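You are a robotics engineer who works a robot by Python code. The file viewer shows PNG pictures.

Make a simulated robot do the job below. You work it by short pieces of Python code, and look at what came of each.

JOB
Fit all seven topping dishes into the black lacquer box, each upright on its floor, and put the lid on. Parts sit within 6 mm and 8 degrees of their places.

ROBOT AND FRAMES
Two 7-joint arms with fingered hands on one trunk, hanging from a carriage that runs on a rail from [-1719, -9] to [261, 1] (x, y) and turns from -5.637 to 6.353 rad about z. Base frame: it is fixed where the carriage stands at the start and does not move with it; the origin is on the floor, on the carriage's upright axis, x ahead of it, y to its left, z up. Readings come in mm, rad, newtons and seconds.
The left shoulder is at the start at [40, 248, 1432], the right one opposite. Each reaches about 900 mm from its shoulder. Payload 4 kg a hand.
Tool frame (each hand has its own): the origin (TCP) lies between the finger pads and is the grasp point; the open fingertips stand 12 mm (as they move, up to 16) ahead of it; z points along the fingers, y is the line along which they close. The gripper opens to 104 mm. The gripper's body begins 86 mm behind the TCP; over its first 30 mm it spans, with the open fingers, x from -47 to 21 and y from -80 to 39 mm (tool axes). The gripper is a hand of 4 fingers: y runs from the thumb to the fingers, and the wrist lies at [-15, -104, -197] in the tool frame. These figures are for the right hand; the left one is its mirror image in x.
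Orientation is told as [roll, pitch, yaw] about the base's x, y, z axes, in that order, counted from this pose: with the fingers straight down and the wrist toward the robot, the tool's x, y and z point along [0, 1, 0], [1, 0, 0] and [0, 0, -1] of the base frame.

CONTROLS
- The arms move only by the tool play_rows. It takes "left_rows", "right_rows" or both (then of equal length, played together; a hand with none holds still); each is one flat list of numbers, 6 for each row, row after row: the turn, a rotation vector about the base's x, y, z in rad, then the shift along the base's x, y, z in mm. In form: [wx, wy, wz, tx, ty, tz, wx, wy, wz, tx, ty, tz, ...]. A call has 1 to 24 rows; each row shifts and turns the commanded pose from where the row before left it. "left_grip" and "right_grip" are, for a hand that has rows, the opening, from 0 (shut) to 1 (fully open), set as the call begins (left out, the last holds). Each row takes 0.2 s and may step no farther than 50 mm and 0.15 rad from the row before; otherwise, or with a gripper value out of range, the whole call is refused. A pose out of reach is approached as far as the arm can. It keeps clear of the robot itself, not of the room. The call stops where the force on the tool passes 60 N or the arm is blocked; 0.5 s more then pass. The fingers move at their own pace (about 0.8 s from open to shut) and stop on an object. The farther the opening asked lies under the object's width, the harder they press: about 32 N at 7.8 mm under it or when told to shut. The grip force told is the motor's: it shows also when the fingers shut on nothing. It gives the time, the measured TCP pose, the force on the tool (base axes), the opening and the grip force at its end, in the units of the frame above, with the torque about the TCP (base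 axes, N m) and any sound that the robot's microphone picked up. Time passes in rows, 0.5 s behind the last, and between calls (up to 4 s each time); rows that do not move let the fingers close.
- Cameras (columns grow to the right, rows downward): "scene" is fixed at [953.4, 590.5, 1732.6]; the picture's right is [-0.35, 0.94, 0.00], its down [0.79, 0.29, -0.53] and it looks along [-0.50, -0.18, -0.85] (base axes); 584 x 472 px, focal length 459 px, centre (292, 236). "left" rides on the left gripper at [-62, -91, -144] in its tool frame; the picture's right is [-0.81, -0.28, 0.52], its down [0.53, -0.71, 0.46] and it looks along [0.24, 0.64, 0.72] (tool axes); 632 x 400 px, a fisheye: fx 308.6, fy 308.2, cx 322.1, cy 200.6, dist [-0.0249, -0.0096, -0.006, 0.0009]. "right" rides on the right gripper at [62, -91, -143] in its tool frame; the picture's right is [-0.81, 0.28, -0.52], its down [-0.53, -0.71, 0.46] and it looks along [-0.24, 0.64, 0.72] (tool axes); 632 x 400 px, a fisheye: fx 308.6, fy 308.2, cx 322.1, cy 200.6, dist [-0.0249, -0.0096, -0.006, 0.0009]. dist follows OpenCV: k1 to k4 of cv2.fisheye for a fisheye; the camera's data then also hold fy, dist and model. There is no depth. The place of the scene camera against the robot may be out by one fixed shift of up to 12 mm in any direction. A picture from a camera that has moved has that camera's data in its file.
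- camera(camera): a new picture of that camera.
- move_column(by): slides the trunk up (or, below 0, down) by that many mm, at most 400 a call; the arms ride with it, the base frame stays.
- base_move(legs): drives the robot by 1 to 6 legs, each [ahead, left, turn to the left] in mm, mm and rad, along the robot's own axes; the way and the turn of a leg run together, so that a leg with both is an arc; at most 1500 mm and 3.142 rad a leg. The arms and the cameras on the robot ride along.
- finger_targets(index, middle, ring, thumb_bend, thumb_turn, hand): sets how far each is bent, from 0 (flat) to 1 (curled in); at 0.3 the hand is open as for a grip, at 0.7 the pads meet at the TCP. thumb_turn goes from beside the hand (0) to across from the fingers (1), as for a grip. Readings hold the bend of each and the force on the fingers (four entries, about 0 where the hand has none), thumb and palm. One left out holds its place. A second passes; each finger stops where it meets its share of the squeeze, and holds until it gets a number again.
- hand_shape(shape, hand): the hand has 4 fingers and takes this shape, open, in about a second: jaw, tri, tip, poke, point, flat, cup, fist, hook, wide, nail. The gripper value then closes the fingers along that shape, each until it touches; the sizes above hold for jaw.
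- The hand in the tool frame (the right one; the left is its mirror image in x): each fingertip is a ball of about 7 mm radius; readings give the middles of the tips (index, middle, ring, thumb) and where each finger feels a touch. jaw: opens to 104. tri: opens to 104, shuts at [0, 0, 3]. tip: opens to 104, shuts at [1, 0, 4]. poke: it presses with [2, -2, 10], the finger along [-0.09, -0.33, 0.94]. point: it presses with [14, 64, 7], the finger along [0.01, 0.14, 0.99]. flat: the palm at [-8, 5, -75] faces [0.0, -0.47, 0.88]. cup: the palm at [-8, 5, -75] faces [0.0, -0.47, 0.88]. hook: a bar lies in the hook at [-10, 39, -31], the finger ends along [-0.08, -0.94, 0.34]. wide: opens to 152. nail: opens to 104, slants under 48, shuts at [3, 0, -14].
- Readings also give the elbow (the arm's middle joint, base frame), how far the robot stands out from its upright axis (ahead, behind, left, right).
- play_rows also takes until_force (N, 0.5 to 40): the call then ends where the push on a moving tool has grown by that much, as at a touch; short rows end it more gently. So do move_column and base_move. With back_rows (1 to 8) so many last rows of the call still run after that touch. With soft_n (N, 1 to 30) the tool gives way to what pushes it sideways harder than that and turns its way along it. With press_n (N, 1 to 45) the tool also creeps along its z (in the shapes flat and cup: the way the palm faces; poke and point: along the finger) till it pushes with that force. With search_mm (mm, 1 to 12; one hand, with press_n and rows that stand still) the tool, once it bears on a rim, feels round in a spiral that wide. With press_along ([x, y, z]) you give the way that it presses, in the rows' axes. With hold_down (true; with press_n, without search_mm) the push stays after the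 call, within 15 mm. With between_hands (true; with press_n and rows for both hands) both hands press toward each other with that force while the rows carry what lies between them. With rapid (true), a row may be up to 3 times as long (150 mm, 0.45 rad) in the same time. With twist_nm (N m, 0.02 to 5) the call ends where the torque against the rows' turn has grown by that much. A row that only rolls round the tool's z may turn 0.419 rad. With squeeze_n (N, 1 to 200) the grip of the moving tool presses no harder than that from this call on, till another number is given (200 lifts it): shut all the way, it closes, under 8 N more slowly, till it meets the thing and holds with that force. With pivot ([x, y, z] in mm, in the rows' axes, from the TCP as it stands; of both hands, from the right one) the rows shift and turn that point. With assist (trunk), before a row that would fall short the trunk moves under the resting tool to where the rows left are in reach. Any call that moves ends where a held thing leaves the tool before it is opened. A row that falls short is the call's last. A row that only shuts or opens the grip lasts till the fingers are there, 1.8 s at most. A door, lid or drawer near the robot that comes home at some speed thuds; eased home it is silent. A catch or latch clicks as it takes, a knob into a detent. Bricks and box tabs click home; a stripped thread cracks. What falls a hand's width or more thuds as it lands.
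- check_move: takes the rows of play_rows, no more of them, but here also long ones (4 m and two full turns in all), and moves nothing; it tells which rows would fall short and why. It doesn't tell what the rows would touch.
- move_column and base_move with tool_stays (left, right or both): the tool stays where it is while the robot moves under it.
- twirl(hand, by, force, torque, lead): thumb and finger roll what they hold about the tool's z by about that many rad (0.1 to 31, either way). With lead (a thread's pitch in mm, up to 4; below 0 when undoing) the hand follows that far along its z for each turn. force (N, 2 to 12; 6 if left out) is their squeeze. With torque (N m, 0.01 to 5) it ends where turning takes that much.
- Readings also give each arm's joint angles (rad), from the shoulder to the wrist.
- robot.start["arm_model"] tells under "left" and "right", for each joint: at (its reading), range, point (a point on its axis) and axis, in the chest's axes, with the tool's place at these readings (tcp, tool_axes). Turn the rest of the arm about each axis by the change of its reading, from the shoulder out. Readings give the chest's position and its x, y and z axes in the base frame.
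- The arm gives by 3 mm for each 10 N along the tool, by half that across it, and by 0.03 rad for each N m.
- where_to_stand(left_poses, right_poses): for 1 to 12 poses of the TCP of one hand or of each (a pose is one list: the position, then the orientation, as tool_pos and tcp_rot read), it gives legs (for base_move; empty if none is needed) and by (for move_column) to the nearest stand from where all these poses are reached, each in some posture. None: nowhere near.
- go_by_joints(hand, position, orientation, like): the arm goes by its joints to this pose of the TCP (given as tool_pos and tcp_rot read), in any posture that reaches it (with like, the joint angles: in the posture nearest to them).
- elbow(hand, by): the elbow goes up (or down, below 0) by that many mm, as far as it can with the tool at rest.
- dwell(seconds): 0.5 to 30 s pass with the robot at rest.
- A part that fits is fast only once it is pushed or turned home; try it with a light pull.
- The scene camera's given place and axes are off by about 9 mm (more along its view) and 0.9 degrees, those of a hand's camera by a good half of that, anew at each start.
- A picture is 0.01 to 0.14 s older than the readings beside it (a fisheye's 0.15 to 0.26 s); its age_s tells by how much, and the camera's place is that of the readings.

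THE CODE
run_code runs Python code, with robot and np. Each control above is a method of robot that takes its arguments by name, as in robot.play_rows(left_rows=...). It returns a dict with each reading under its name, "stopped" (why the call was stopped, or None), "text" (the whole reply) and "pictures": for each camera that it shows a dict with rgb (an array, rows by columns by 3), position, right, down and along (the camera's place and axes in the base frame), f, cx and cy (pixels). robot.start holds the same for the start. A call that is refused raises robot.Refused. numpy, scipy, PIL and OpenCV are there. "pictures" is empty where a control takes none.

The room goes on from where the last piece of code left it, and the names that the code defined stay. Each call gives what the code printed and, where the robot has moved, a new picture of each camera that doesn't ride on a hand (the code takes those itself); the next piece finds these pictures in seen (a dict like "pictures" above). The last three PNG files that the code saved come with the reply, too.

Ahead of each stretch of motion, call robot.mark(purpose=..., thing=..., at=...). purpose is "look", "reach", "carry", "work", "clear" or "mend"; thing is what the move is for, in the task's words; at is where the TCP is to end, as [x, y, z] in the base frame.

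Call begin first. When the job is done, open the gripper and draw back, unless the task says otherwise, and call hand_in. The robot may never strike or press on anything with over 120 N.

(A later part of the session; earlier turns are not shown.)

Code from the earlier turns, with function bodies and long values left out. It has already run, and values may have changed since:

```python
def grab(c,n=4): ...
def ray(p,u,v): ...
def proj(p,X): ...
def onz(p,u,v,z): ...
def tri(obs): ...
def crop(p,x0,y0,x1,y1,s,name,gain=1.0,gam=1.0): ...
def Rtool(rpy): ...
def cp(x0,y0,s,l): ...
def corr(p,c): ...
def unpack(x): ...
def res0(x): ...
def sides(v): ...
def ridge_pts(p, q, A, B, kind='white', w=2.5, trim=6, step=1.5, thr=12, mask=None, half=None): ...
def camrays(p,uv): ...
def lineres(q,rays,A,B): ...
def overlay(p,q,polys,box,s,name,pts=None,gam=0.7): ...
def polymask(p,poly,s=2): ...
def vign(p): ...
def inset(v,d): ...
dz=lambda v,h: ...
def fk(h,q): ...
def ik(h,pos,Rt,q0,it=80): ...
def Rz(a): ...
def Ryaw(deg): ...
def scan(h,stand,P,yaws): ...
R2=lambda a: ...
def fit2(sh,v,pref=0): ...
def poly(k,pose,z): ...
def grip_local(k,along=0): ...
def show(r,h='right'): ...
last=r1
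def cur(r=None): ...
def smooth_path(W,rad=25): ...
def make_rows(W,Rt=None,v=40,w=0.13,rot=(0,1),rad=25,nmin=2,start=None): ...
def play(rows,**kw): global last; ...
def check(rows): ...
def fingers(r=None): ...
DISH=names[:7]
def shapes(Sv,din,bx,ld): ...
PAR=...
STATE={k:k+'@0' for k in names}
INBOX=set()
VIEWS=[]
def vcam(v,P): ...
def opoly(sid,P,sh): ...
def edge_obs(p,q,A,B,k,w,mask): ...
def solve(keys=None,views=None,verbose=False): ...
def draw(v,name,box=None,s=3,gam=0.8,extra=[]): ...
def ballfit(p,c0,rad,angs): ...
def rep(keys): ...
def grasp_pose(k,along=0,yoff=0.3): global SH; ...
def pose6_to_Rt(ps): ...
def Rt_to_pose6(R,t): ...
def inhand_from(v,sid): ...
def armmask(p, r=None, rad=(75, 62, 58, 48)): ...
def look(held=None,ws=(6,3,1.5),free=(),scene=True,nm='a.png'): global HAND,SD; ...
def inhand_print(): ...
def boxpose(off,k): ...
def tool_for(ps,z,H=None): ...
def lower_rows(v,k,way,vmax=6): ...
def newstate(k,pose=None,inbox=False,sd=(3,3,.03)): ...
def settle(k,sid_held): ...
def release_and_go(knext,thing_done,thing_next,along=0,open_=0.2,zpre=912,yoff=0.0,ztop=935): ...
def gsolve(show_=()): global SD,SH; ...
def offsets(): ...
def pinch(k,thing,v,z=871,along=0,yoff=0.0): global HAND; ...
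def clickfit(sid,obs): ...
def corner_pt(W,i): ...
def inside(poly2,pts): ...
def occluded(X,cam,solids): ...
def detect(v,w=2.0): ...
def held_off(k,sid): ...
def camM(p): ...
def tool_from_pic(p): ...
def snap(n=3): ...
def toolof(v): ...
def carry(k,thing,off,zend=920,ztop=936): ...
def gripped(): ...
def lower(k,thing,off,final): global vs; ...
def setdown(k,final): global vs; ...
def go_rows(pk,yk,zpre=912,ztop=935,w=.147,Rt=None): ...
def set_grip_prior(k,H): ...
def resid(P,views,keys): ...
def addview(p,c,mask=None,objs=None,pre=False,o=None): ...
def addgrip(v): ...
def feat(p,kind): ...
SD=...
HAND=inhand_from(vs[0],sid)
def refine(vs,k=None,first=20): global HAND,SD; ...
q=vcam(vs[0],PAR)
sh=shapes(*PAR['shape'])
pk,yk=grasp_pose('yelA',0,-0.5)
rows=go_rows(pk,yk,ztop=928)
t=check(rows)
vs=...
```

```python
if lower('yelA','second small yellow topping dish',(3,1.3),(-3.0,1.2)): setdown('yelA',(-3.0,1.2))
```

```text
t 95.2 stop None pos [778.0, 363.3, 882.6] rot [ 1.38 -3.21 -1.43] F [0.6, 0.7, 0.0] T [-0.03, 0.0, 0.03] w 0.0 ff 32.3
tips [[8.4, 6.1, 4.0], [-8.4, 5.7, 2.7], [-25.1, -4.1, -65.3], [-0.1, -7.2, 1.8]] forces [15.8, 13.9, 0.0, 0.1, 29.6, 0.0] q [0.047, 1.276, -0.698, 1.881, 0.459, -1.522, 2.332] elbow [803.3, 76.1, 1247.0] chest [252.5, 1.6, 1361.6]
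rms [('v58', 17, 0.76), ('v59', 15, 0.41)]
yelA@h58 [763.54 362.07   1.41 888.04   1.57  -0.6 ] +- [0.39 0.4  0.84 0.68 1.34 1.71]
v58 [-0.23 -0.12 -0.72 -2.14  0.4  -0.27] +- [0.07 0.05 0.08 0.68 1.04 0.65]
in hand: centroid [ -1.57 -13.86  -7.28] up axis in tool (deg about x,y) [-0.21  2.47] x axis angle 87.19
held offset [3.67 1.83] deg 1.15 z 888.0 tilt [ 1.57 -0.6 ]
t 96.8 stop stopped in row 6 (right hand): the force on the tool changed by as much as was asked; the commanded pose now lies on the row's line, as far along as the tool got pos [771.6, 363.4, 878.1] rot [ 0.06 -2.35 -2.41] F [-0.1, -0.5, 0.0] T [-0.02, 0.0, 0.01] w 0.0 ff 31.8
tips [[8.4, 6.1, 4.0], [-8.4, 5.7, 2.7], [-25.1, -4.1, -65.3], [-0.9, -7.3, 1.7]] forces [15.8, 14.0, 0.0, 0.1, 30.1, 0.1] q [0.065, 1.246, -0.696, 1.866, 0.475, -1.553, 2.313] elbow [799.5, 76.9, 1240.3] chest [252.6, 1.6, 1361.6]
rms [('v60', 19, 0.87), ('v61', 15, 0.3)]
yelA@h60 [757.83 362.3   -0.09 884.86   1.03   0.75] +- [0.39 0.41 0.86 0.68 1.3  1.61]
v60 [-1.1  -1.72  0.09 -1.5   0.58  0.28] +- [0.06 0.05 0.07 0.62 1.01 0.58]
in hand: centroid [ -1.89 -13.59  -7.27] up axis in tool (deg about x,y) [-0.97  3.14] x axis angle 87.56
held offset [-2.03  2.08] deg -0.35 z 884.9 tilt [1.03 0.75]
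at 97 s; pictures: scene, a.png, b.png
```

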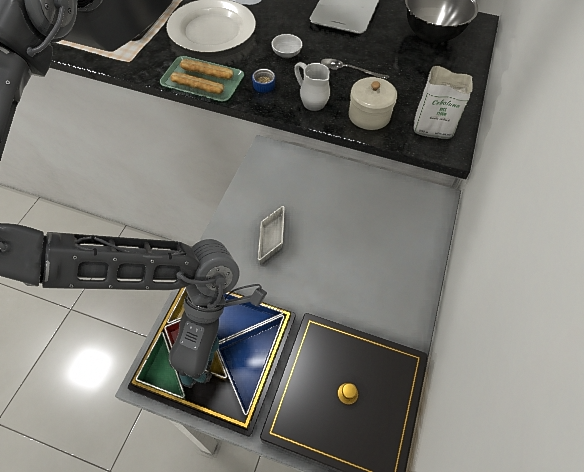

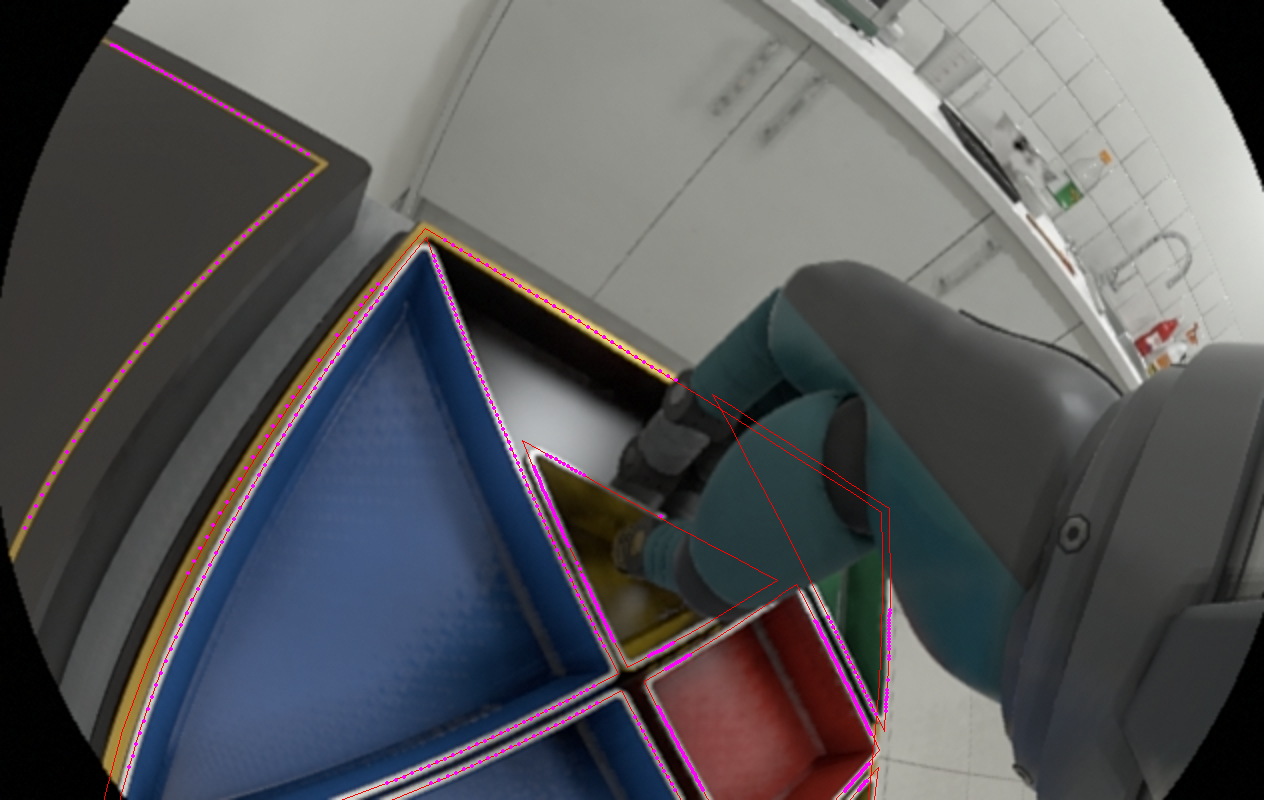

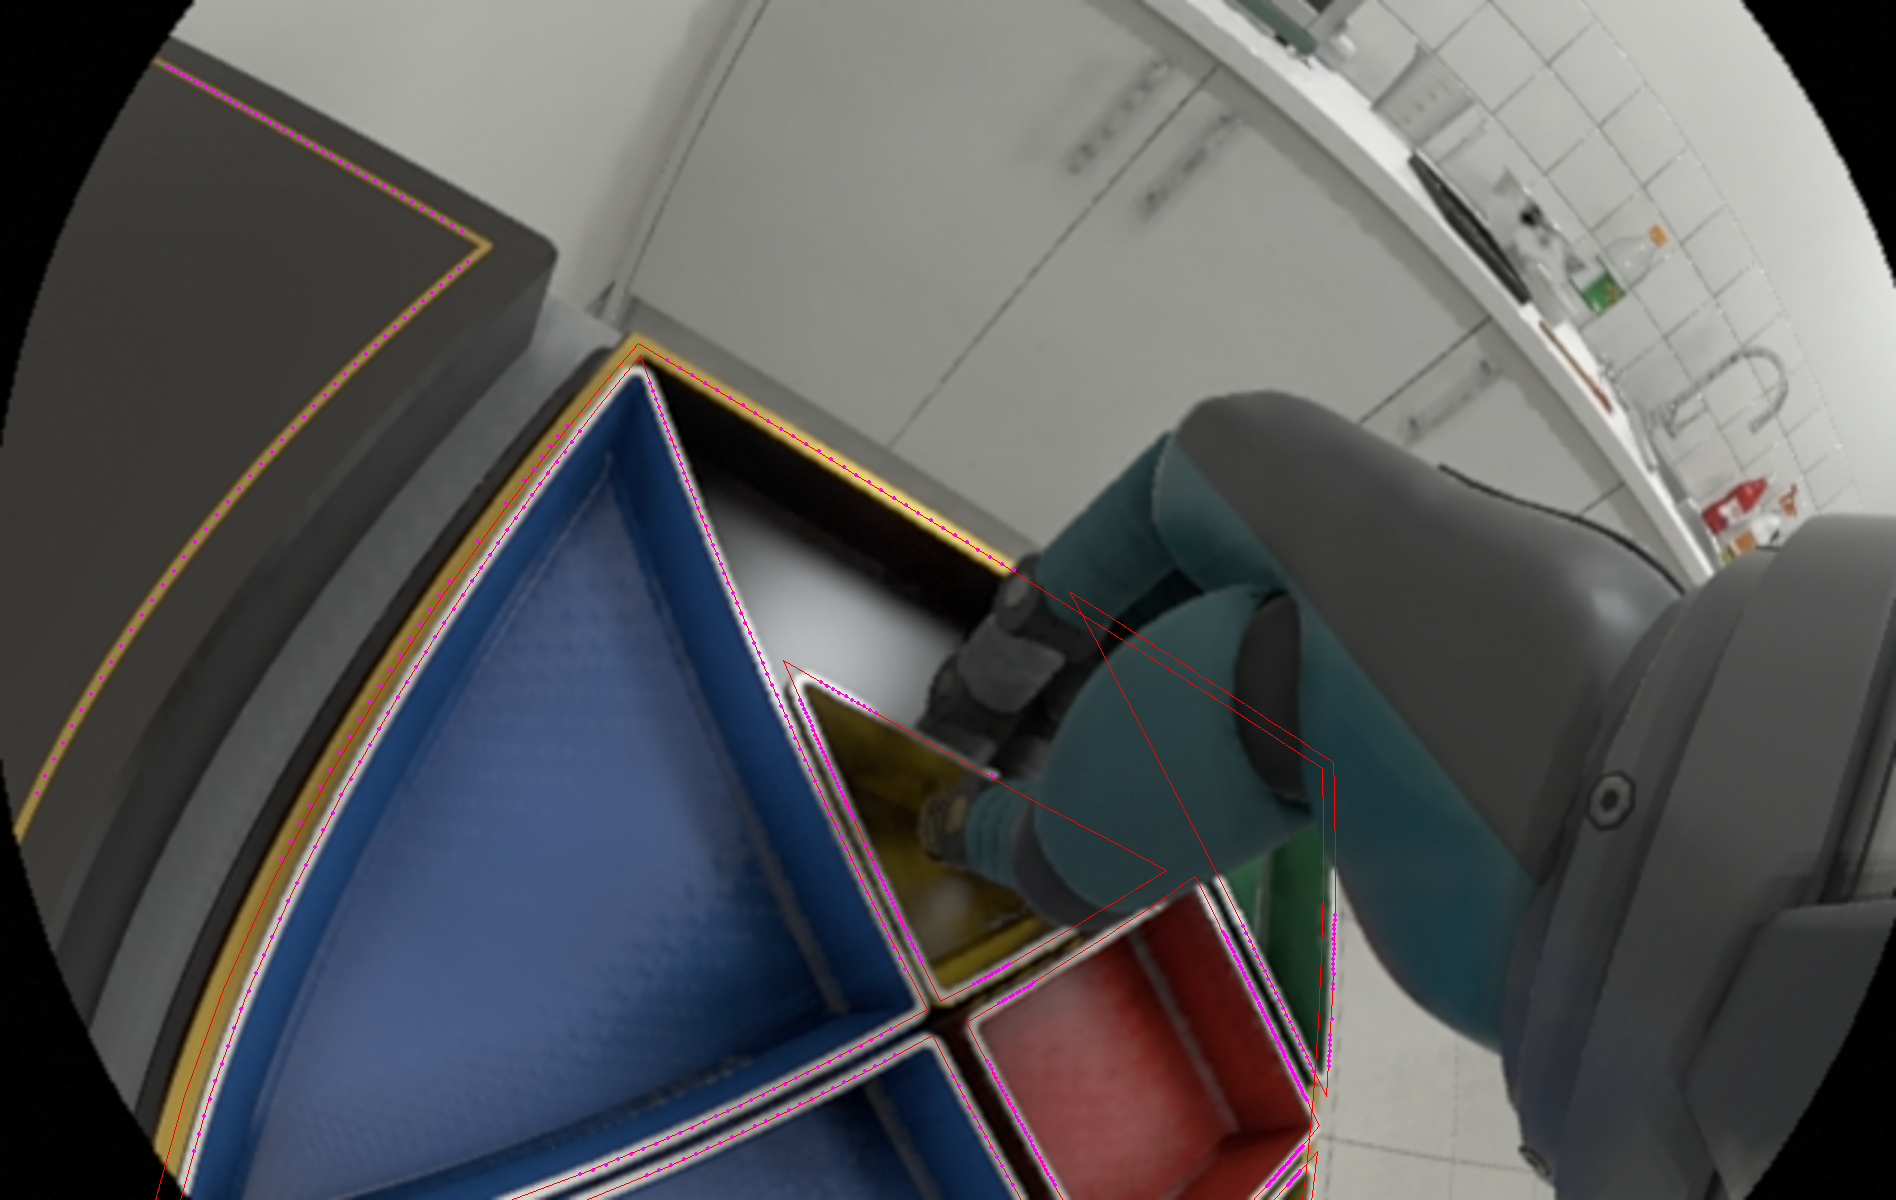

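```python
settle('yelA',vs[0]['objs'][-1])
pk,yk=grasp_pose('par',0,-0.5); rows=go_rows(pk,yk,ztop=928); print(pk,yk,len(rows)); t=check(rows)
if 'every row' in t and len(rows)<=24:
    robot.mark(purpose='reach',thing='white topping dish',at=[float(pk[0]),float(pk[1]),873])
    play(rows,right_grip=0.12); fingers()
    vs=look(None,ws=(5,2.5,1.5),free=['yelA']); draw(vs[1],'b.png',(110,240,330,450),5); offsets()
```

```text
[441.06 390.95] 107.84424915202543 18
check: 18 every row is in reach
right fingertips at the last pose, as now bent (base frame): [[432.0, 392.0, 908.0], [448.0, 399.0, 909.0], [466.0, 394.0, 977.0], [444.0, 384.0, 910.0]]
t 101.5 stop None pos [441.4, 390.0, 913.2] rot [  0.     0.11 107.66] F [0.2, 0.9, -0.4] T [0.01, -0.02, 0.04] w 12.4 ff 0.0
tips [[9.2, 14.4, 4.2], [-7.4, 12.8, 4.4], [-25.2, -6.9, -55.2], [0.0, -13.9, 3.1]] forces [0.0, 0.0, 0.0, 0.1, 0.0, 0.0] q [0.255, 1.08, -0.988, 2.227, 0.243, -0.955, 0.955] elbow [775.3, 106.8, 1193.5] chest [252.6, 1.6, 1361.1]
rms [('v62', 7, 0.44), ('v63', 18, 0.36)]
yelA@62 [757.89 362.3   -0.36] +- [0.34 4.   0.68]
v62 [-0.56 -0.04  1.03  0.43 -1.43  0.86] +- [0.3  0.2  0.39 1.46 1.32 1.11]
   green offset [ 2.17 -1.31] deg -0.14
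   blueA offset [-2.54  2.35] deg 0.03
   red offset [-0.77 -0.39] deg 0.31
   yelA offset [-1.97  2.08] deg -0.63
   yelB offset [-1.87  0.35] deg -0.01
   blueB offset [-1.96  1.52] deg 0.54
at 102 s; pictures: scene, a.png, b.png
```

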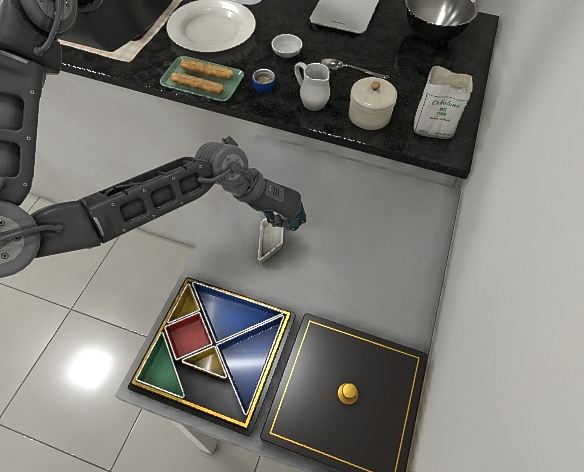

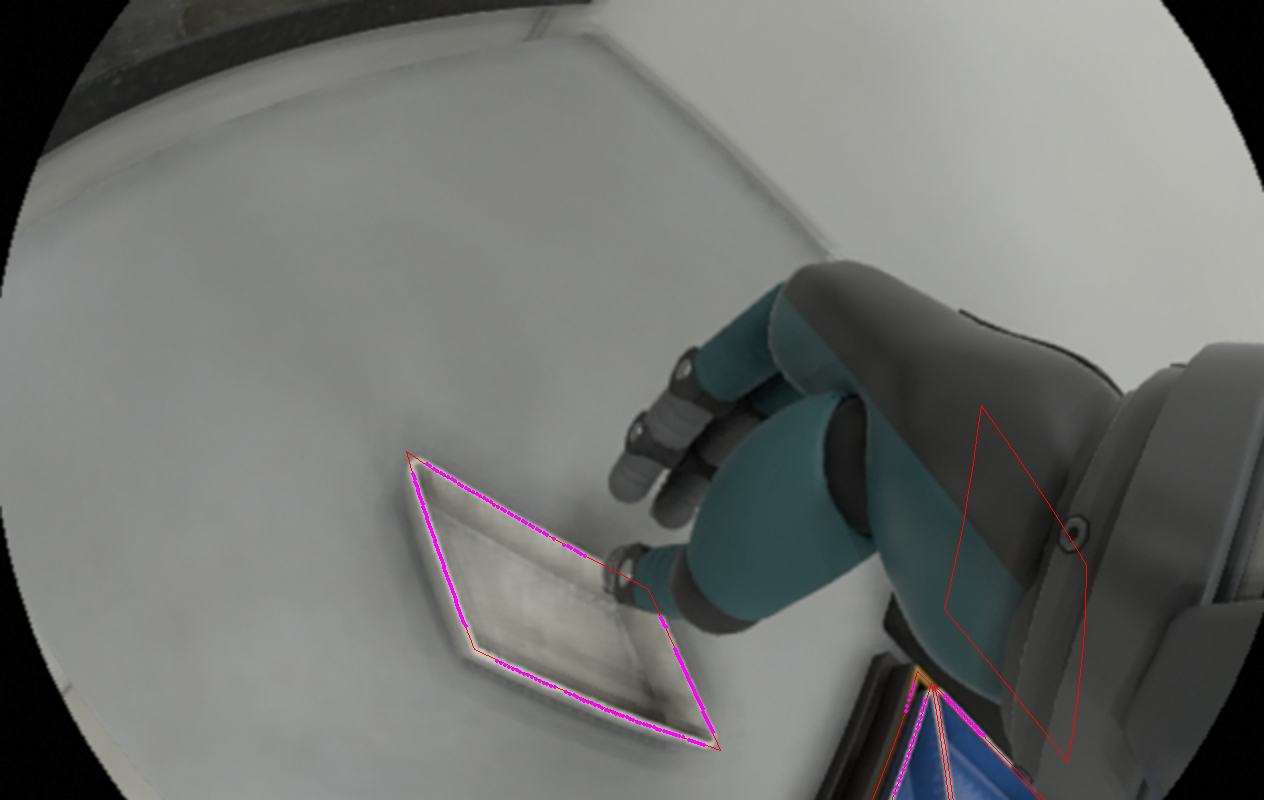

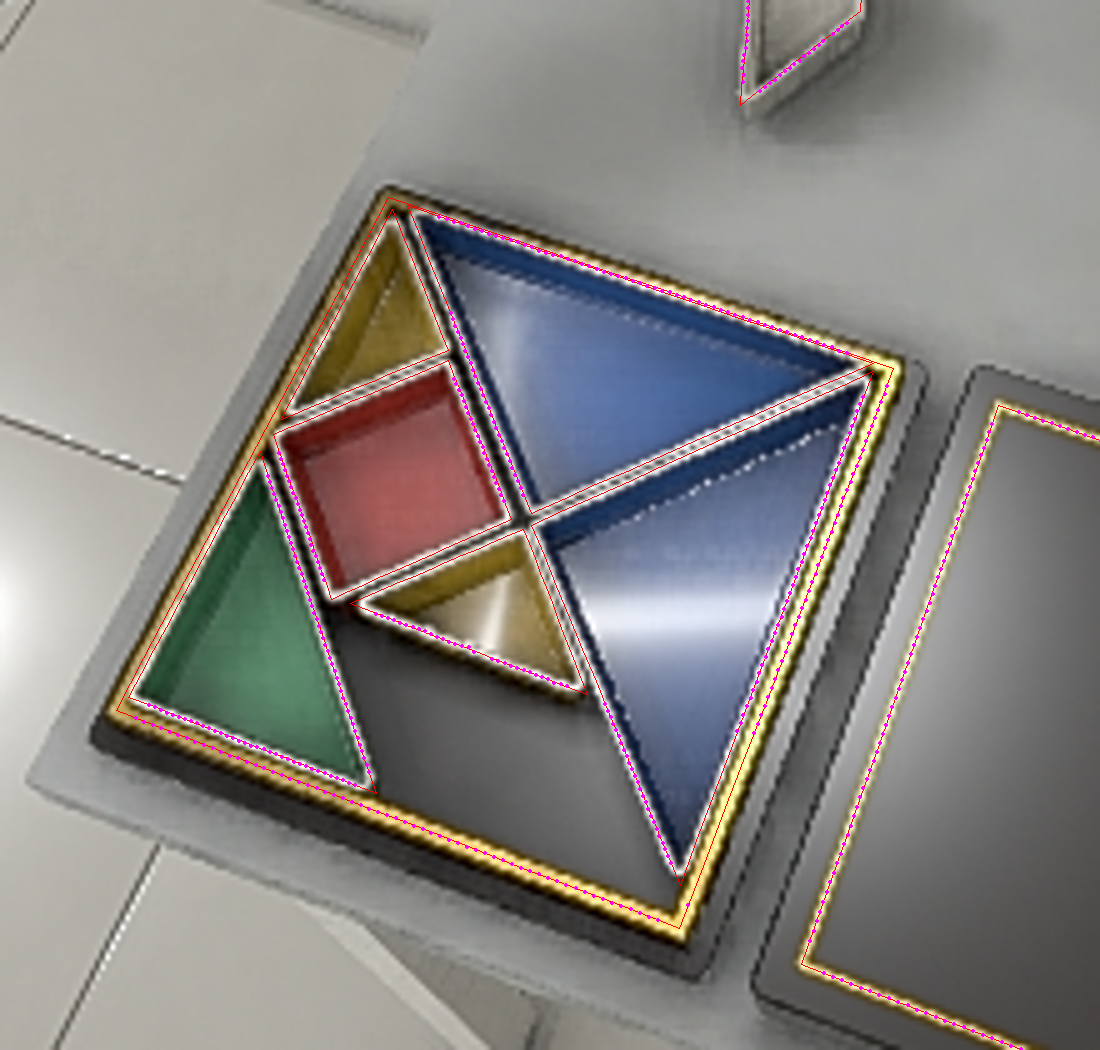

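```python
vg=pinch('par','white topping dish',vs[0],z=873.5,yoff=-0.5); set_grip_prior('par',HAND)
if gripped() and carry('par','white topping dish',(-0.7,-0.7),zend=920,ztop=936):
    vs=look('par',ws=(8,4,2,1.5)); held_off('par',vs[0]['objs'][-1]); draw(vs[0],'a.png',(100,100,450,400),5); draw(vs[1],'b.png',(90,240,310,450),5); crop(vs[0]['p'],100,100,450,400,5,'c.png')
```

```text
t 102.7 stop None pos [442.6, 391.9, 871.2] rot [  0.23   0.11 107.89] F [0.5, 0.4, 0.7] T [0.02, -0.01, -0.04] w 12.4 ff 0.0
at grasp [441.34 391.09 870.68] wanted [441.06 390.95] 873.5
t 104.2 stop None pos [442.6, 391.8, 871.1] rot [  0.11   0.06 107.89] F [0.0, -0.7, 0.3] T [0.04, -0.02, -0.03] w 0.0 ff 32.0
tips [[8.3, 6.4, 3.7], [-9.3, 5.1, 3.5], [-24.4, -6.7, -60.7], [0.8, -6.4, 2.0]] forces [17.7, 14.1, 0.1, 0.1, 31.7, 0.1] q [0.215, 1.023, -1.012, 2.112, 0.168, -0.873, 0.955] elbow [764.6, 101.0, 1175.8] chest [252.5, 1.6, 1361.1]
in hand: centroid [  0.36 -23.68  -5.2 ] up axis in tool (deg about x,y) [ 0.01 -0.02] x axis angle 90.11
check: 19 every row is in reach
right fingertips at the last pose, as now bent (base frame): [[831.0, 393.0, 911.0], [830.0, 376.0, 912.0], [818.0, 360.0, 976.0], [819.0, 386.0, 913.0]]
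t 108.4 stop None pos [826.3, 383.8, 915.1] rot [-0.46 -0.23  0.29] F [0.0, -0.1, 0.1] T [-0.02, -0.05, -0.02] w 0.0 ff 32.0
tips [[8.7, 5.2, 3.5], [-9.3, 5.1, 3.5], [-24.7, -4.0, -65.5], [0.5, -6.1, 2.5]] forces [17.7, 14.4, 0.0, 0.1, 31.9, 0.0] q [0.07, 1.386, -0.634, 1.813, 0.623, -1.414, 2.162] elbow [814.1, 78.8, 1285.8] chest [252.9, 1.6, 1361.1]
rms [('v65', 16, 0.69), ('v66', 12, 0.47)]
par@h65 [803.21 385.42   1.15 921.58  -0.42  -1.01] +- [0.28 0.39 0.37 0.57 0.51 1.28]
v65 [ 1.62  0.62  0.44 -0.7   1.08  0.57] +- [0.09 0.07 0.15 1.03 1.35 0.66]
in hand: centroid [  0.39 -22.96  -5.29] up axis in tool (deg about x,y) [-0.06 -0.84] x axis angle 89.25
held offset [-0.29 -1.25] deg 0.88 z 921.6 tilt [-0.42 -1.01]
at 108 s; pictures: scene, a.png, b.png, c.png
```

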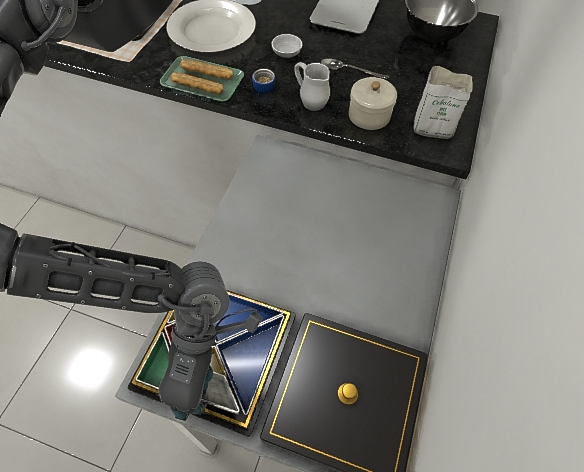

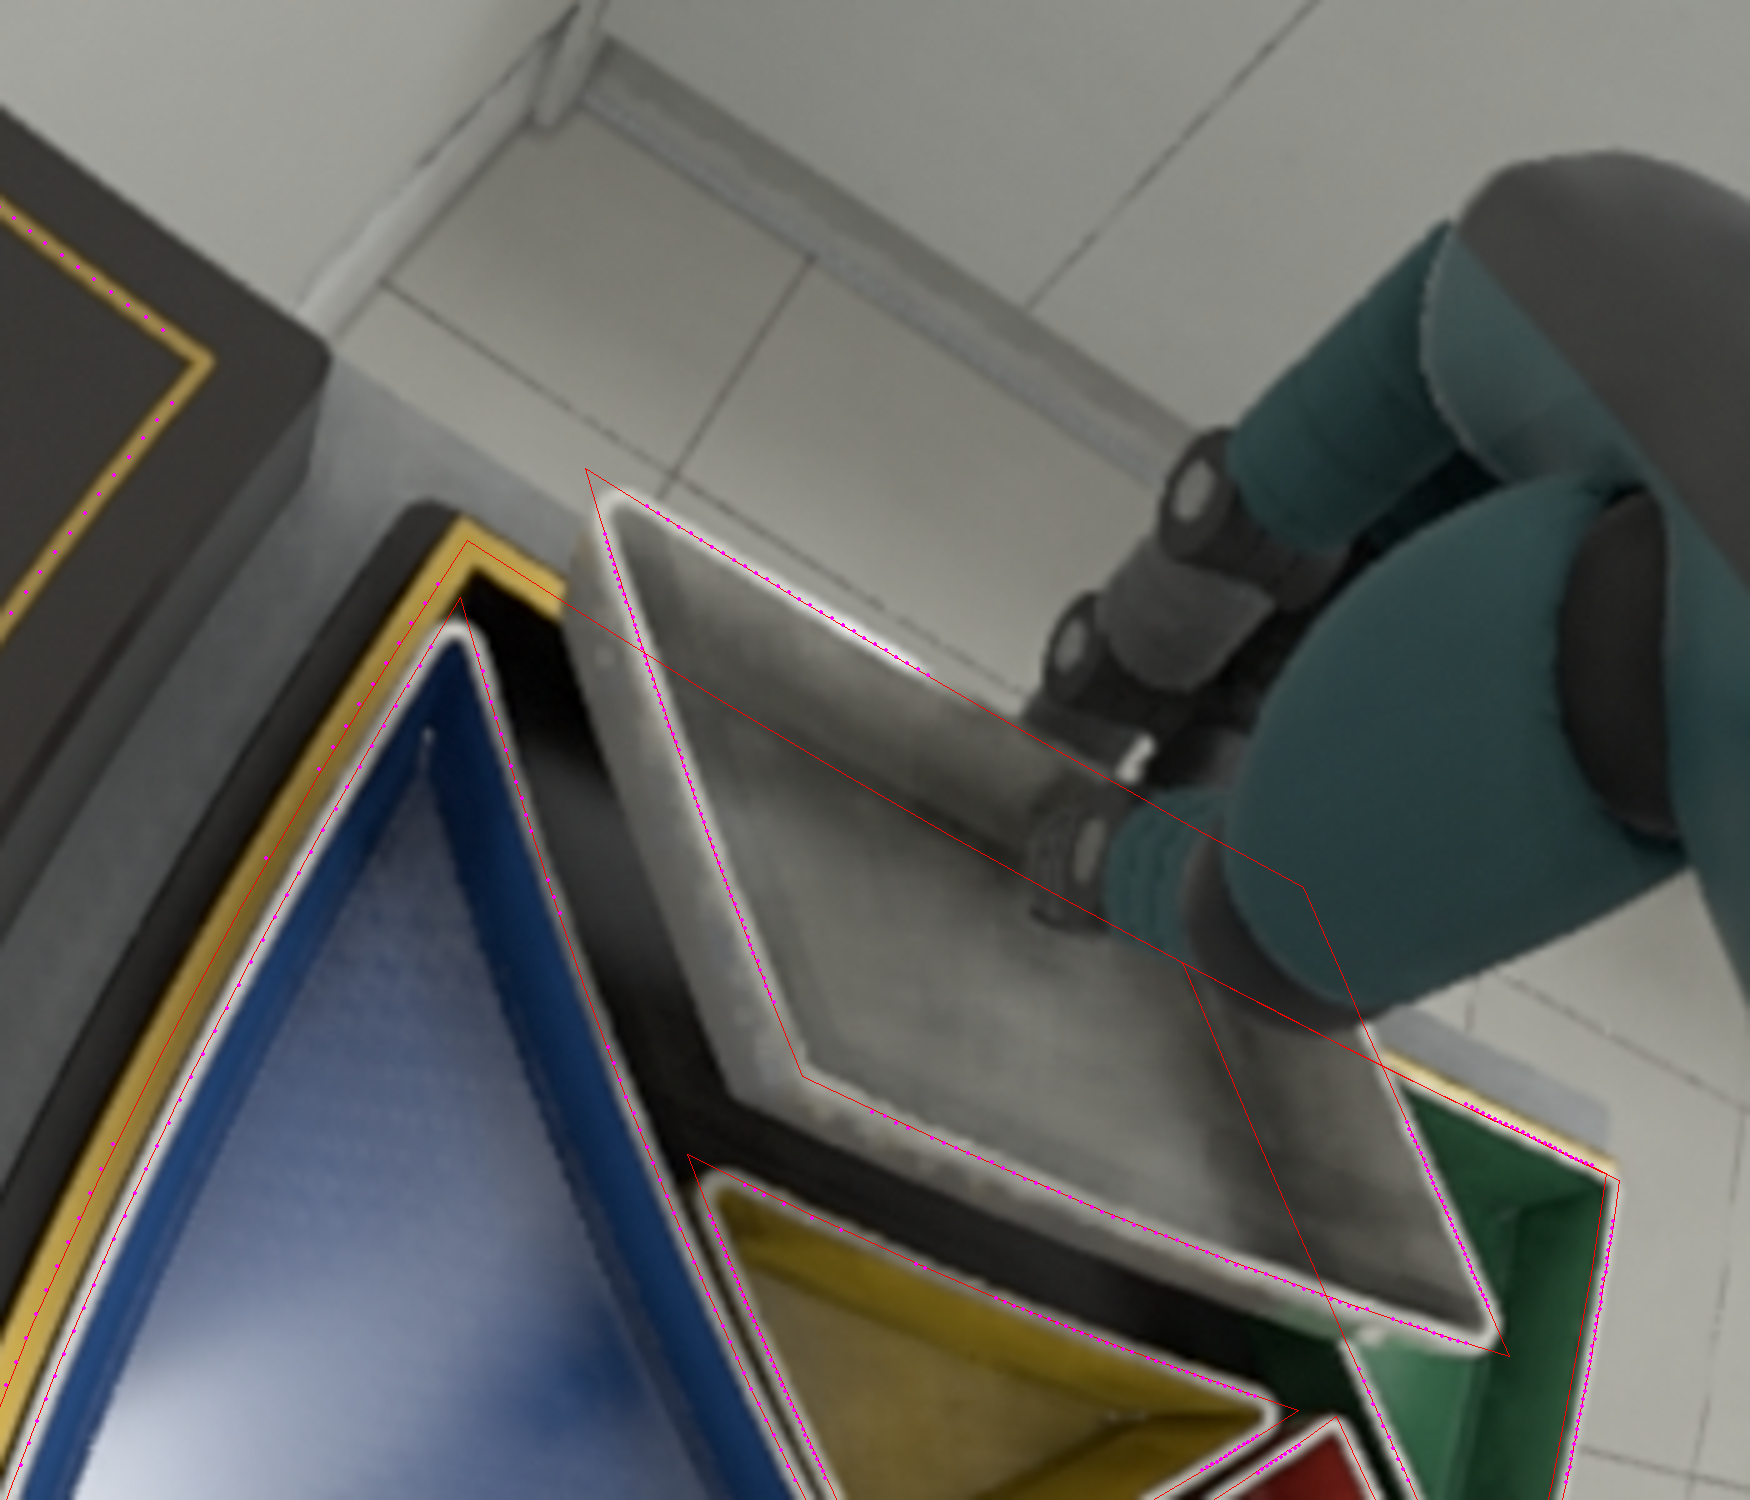

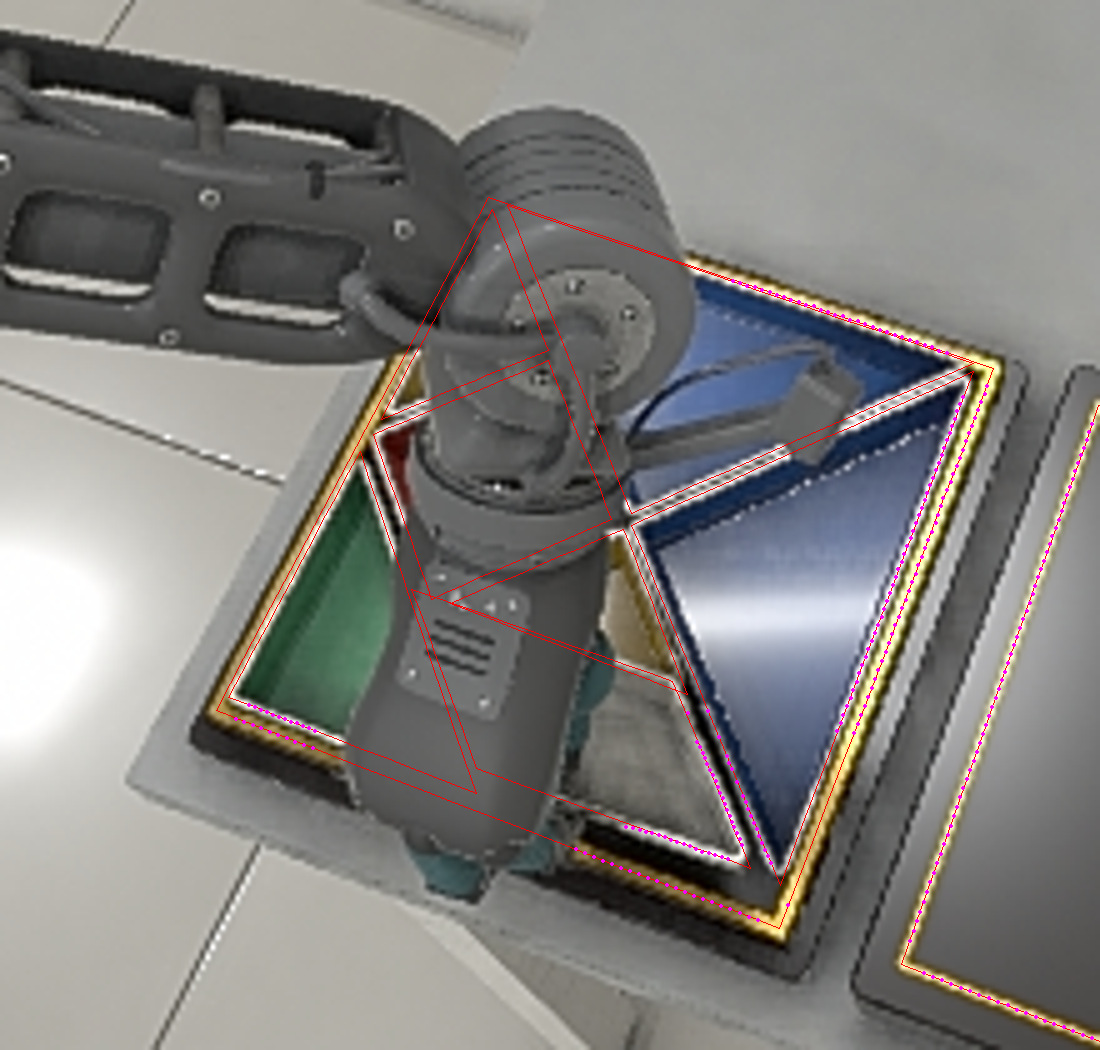

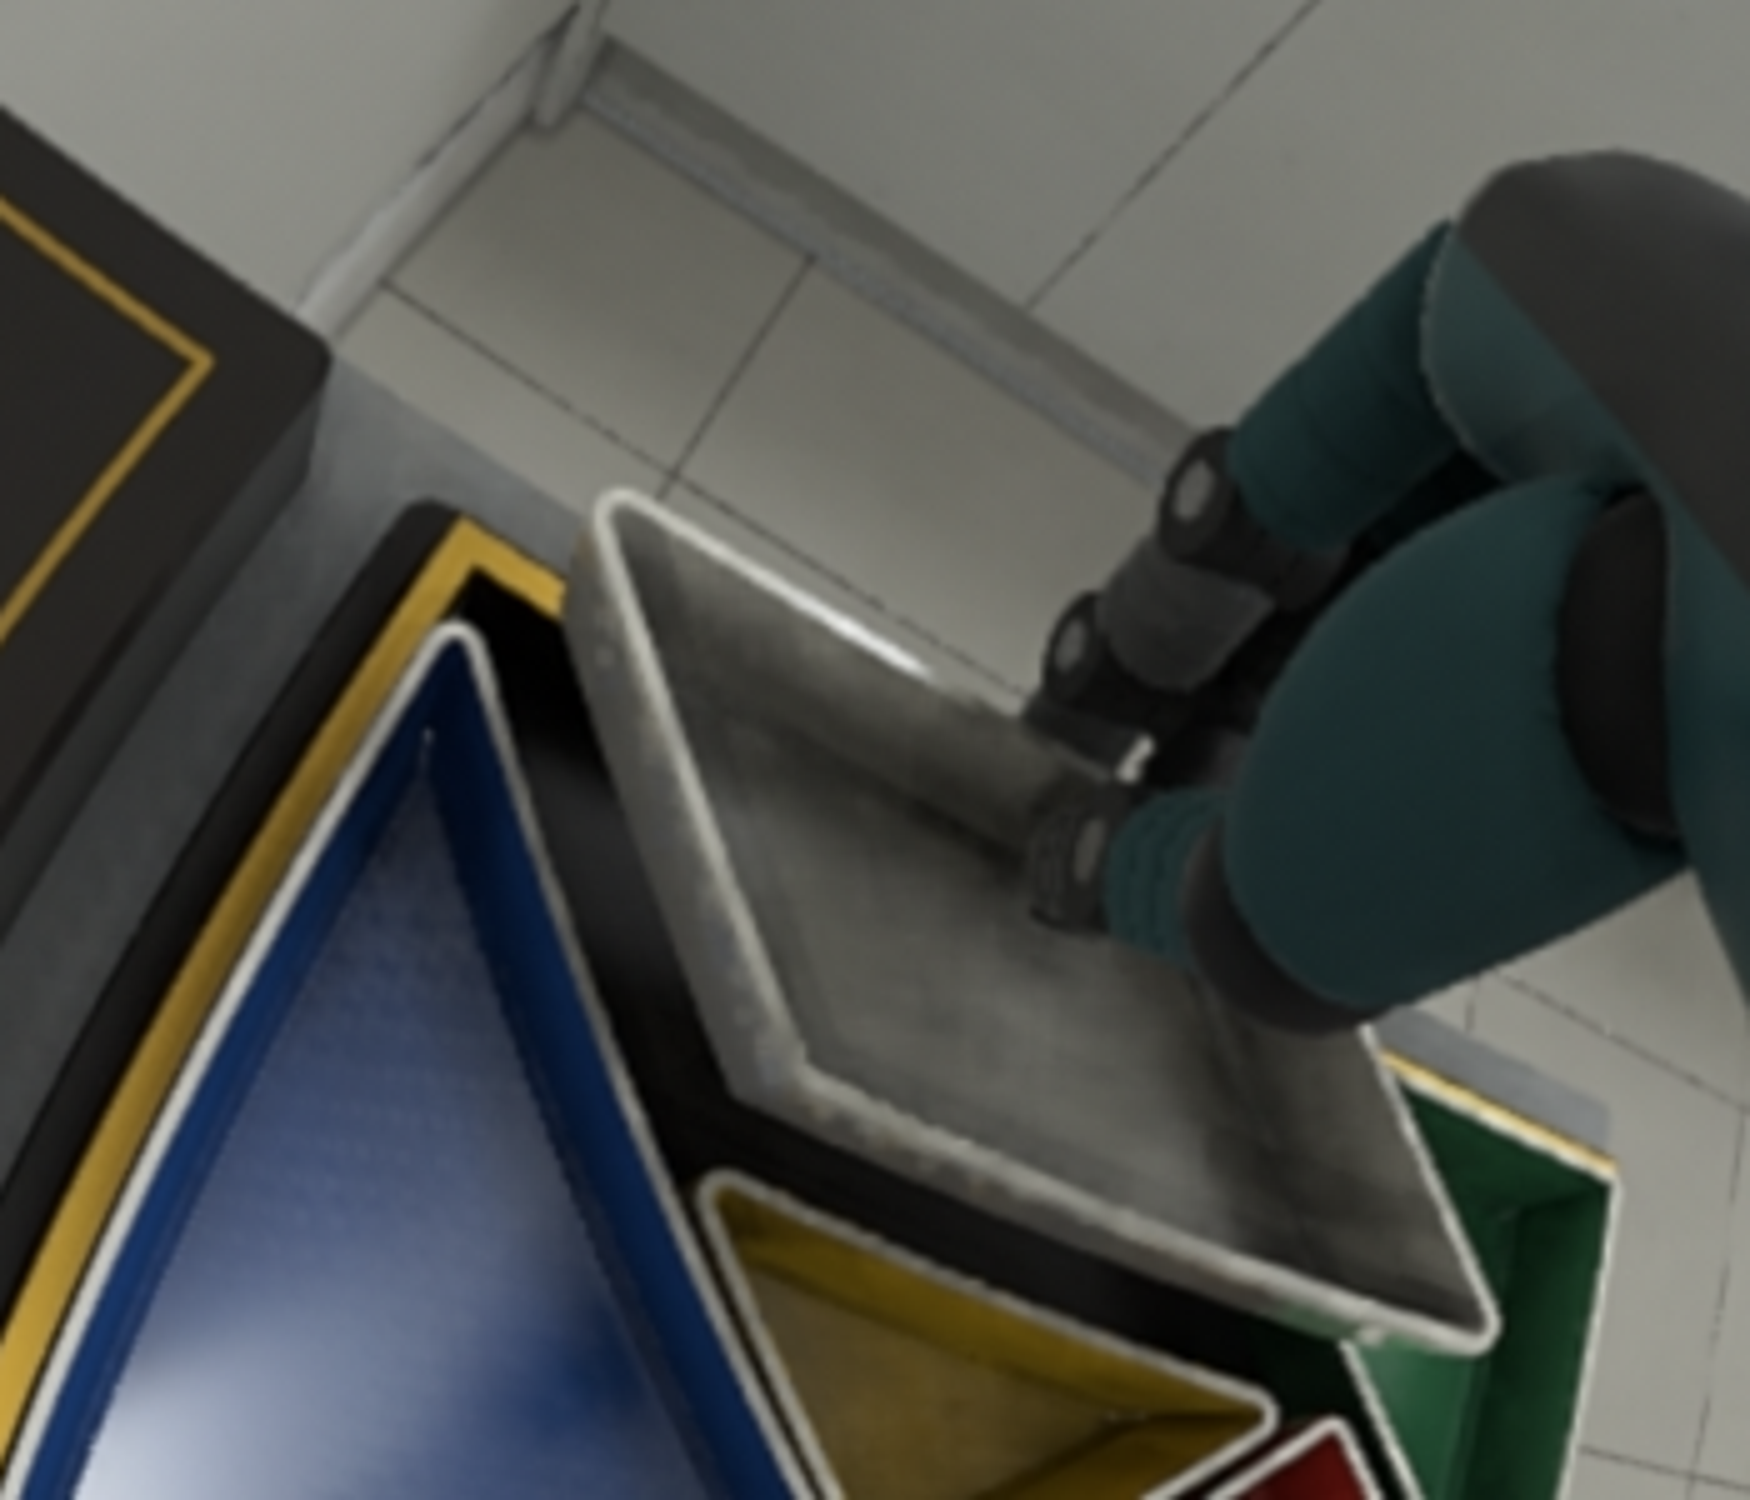

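```python
rows,pe=lower_rows(vs[0],'par',[(boxpose((-0.9,-0.9),'par'),912),(boxpose((-0.9,-0.9),'par'),887)],vmax=5)
robot.mark(purpose='carry',thing='white topping dish',at=[float(pe[0]),float(pe[1]),887])
play(rows,until_force=2.5); fingers(); print(last['text'][-700:])
vs=look('par',ws=(5,2.5,1.5)); held_off('par',vs[0]['objs'][-1]); draw(vs[0],'a.png',(100,100,450,400),5); draw(vs[1],'b.png',(90,240,310,450),5)
```

```text
t 110.5 stop stopped in row 8 (right hand): the force on the tool changed by as much as was asked; the commanded pose now lies on the row's line, as far along as the tool got pos [823.8, 385.8, 890.1] rot [ 0.06  0.97 -0.52] F [-0.1, 0.1, 0.6] T [0.01, -0.01, 0.0] w 0.0 ff 31.3
tips [[9.3, 4.2, 4.0], [-9.3, 5.1, 3.5], [-24.7, -4.0, -65.5], [-0.3, -7.3, 1.4]] forces [18.6, 14.8, 0.0, 0.0, 32.3, 0.0] q [0.068, 1.325, -0.644, 1.752, 0.593, -1.382, 2.168] elbow [810.4, 78.3, 1266.7] chest [253.0, 1.7, 1361.1]
 5.1, 3.5], [-24.7, -4.0, -65.5], [-0.3, -7.3, 1.4]]
right_touch: [[8.7, 1.6, 4.7], [-8.4, 0.7, 2.5], -, [-0.6, -1.8, 3.4]]
right_joint angles: [0.068, 1.325, -0.644, 1.752, 0.593, -1.382, 2.168]
right_elbow: [810.4, 78.3, 1266.7]
right joints allow a turn about the tool's z of: [1.571, -6.283]
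trunk travel left (down, up): [-482.0, 281.0]
robot x, y, heading: [249.8, 5.3, 1.58]
stands out: [459.0, 223.0, 517.0, 629.0]
chest position: [253.0, 1.7, 1361.1]
chest axes: [[-0.0101, 0.9999, 0.0], [-0.9999, -0.0101, 0.0], [0.0, 0.0, 1.0]]
stopped in row 8 (right hand): the force on the tool changed by as much as was asked; the commanded pose now lies on the row's line, as far along as the tool got
rms [('v67', 17, 0.59), ('v68', 11, 0.47)]
par@h67 [801.72 385.41   2.01 895.02   0.86   0.13] +- [0.26 0.38 0.36 0.57 0.52 1.26]
v67 [ 0.89 -1.06 -0.68 -0.18  0.51 -0.15] +- [0.07 0.06 0.12 0.93 1.3  0.64]
in hand: centroid [ -0.5  -23.39  -5.3 ] up axis in tool (deg about x,y) [-0.75 -0.89] x axis angle 87.37
held offset [-1.78 -1.26] deg 1.75 z 895.0 tilt [0.86 0.13]
at 110 s; pictures: scene, a.png, b.png
```

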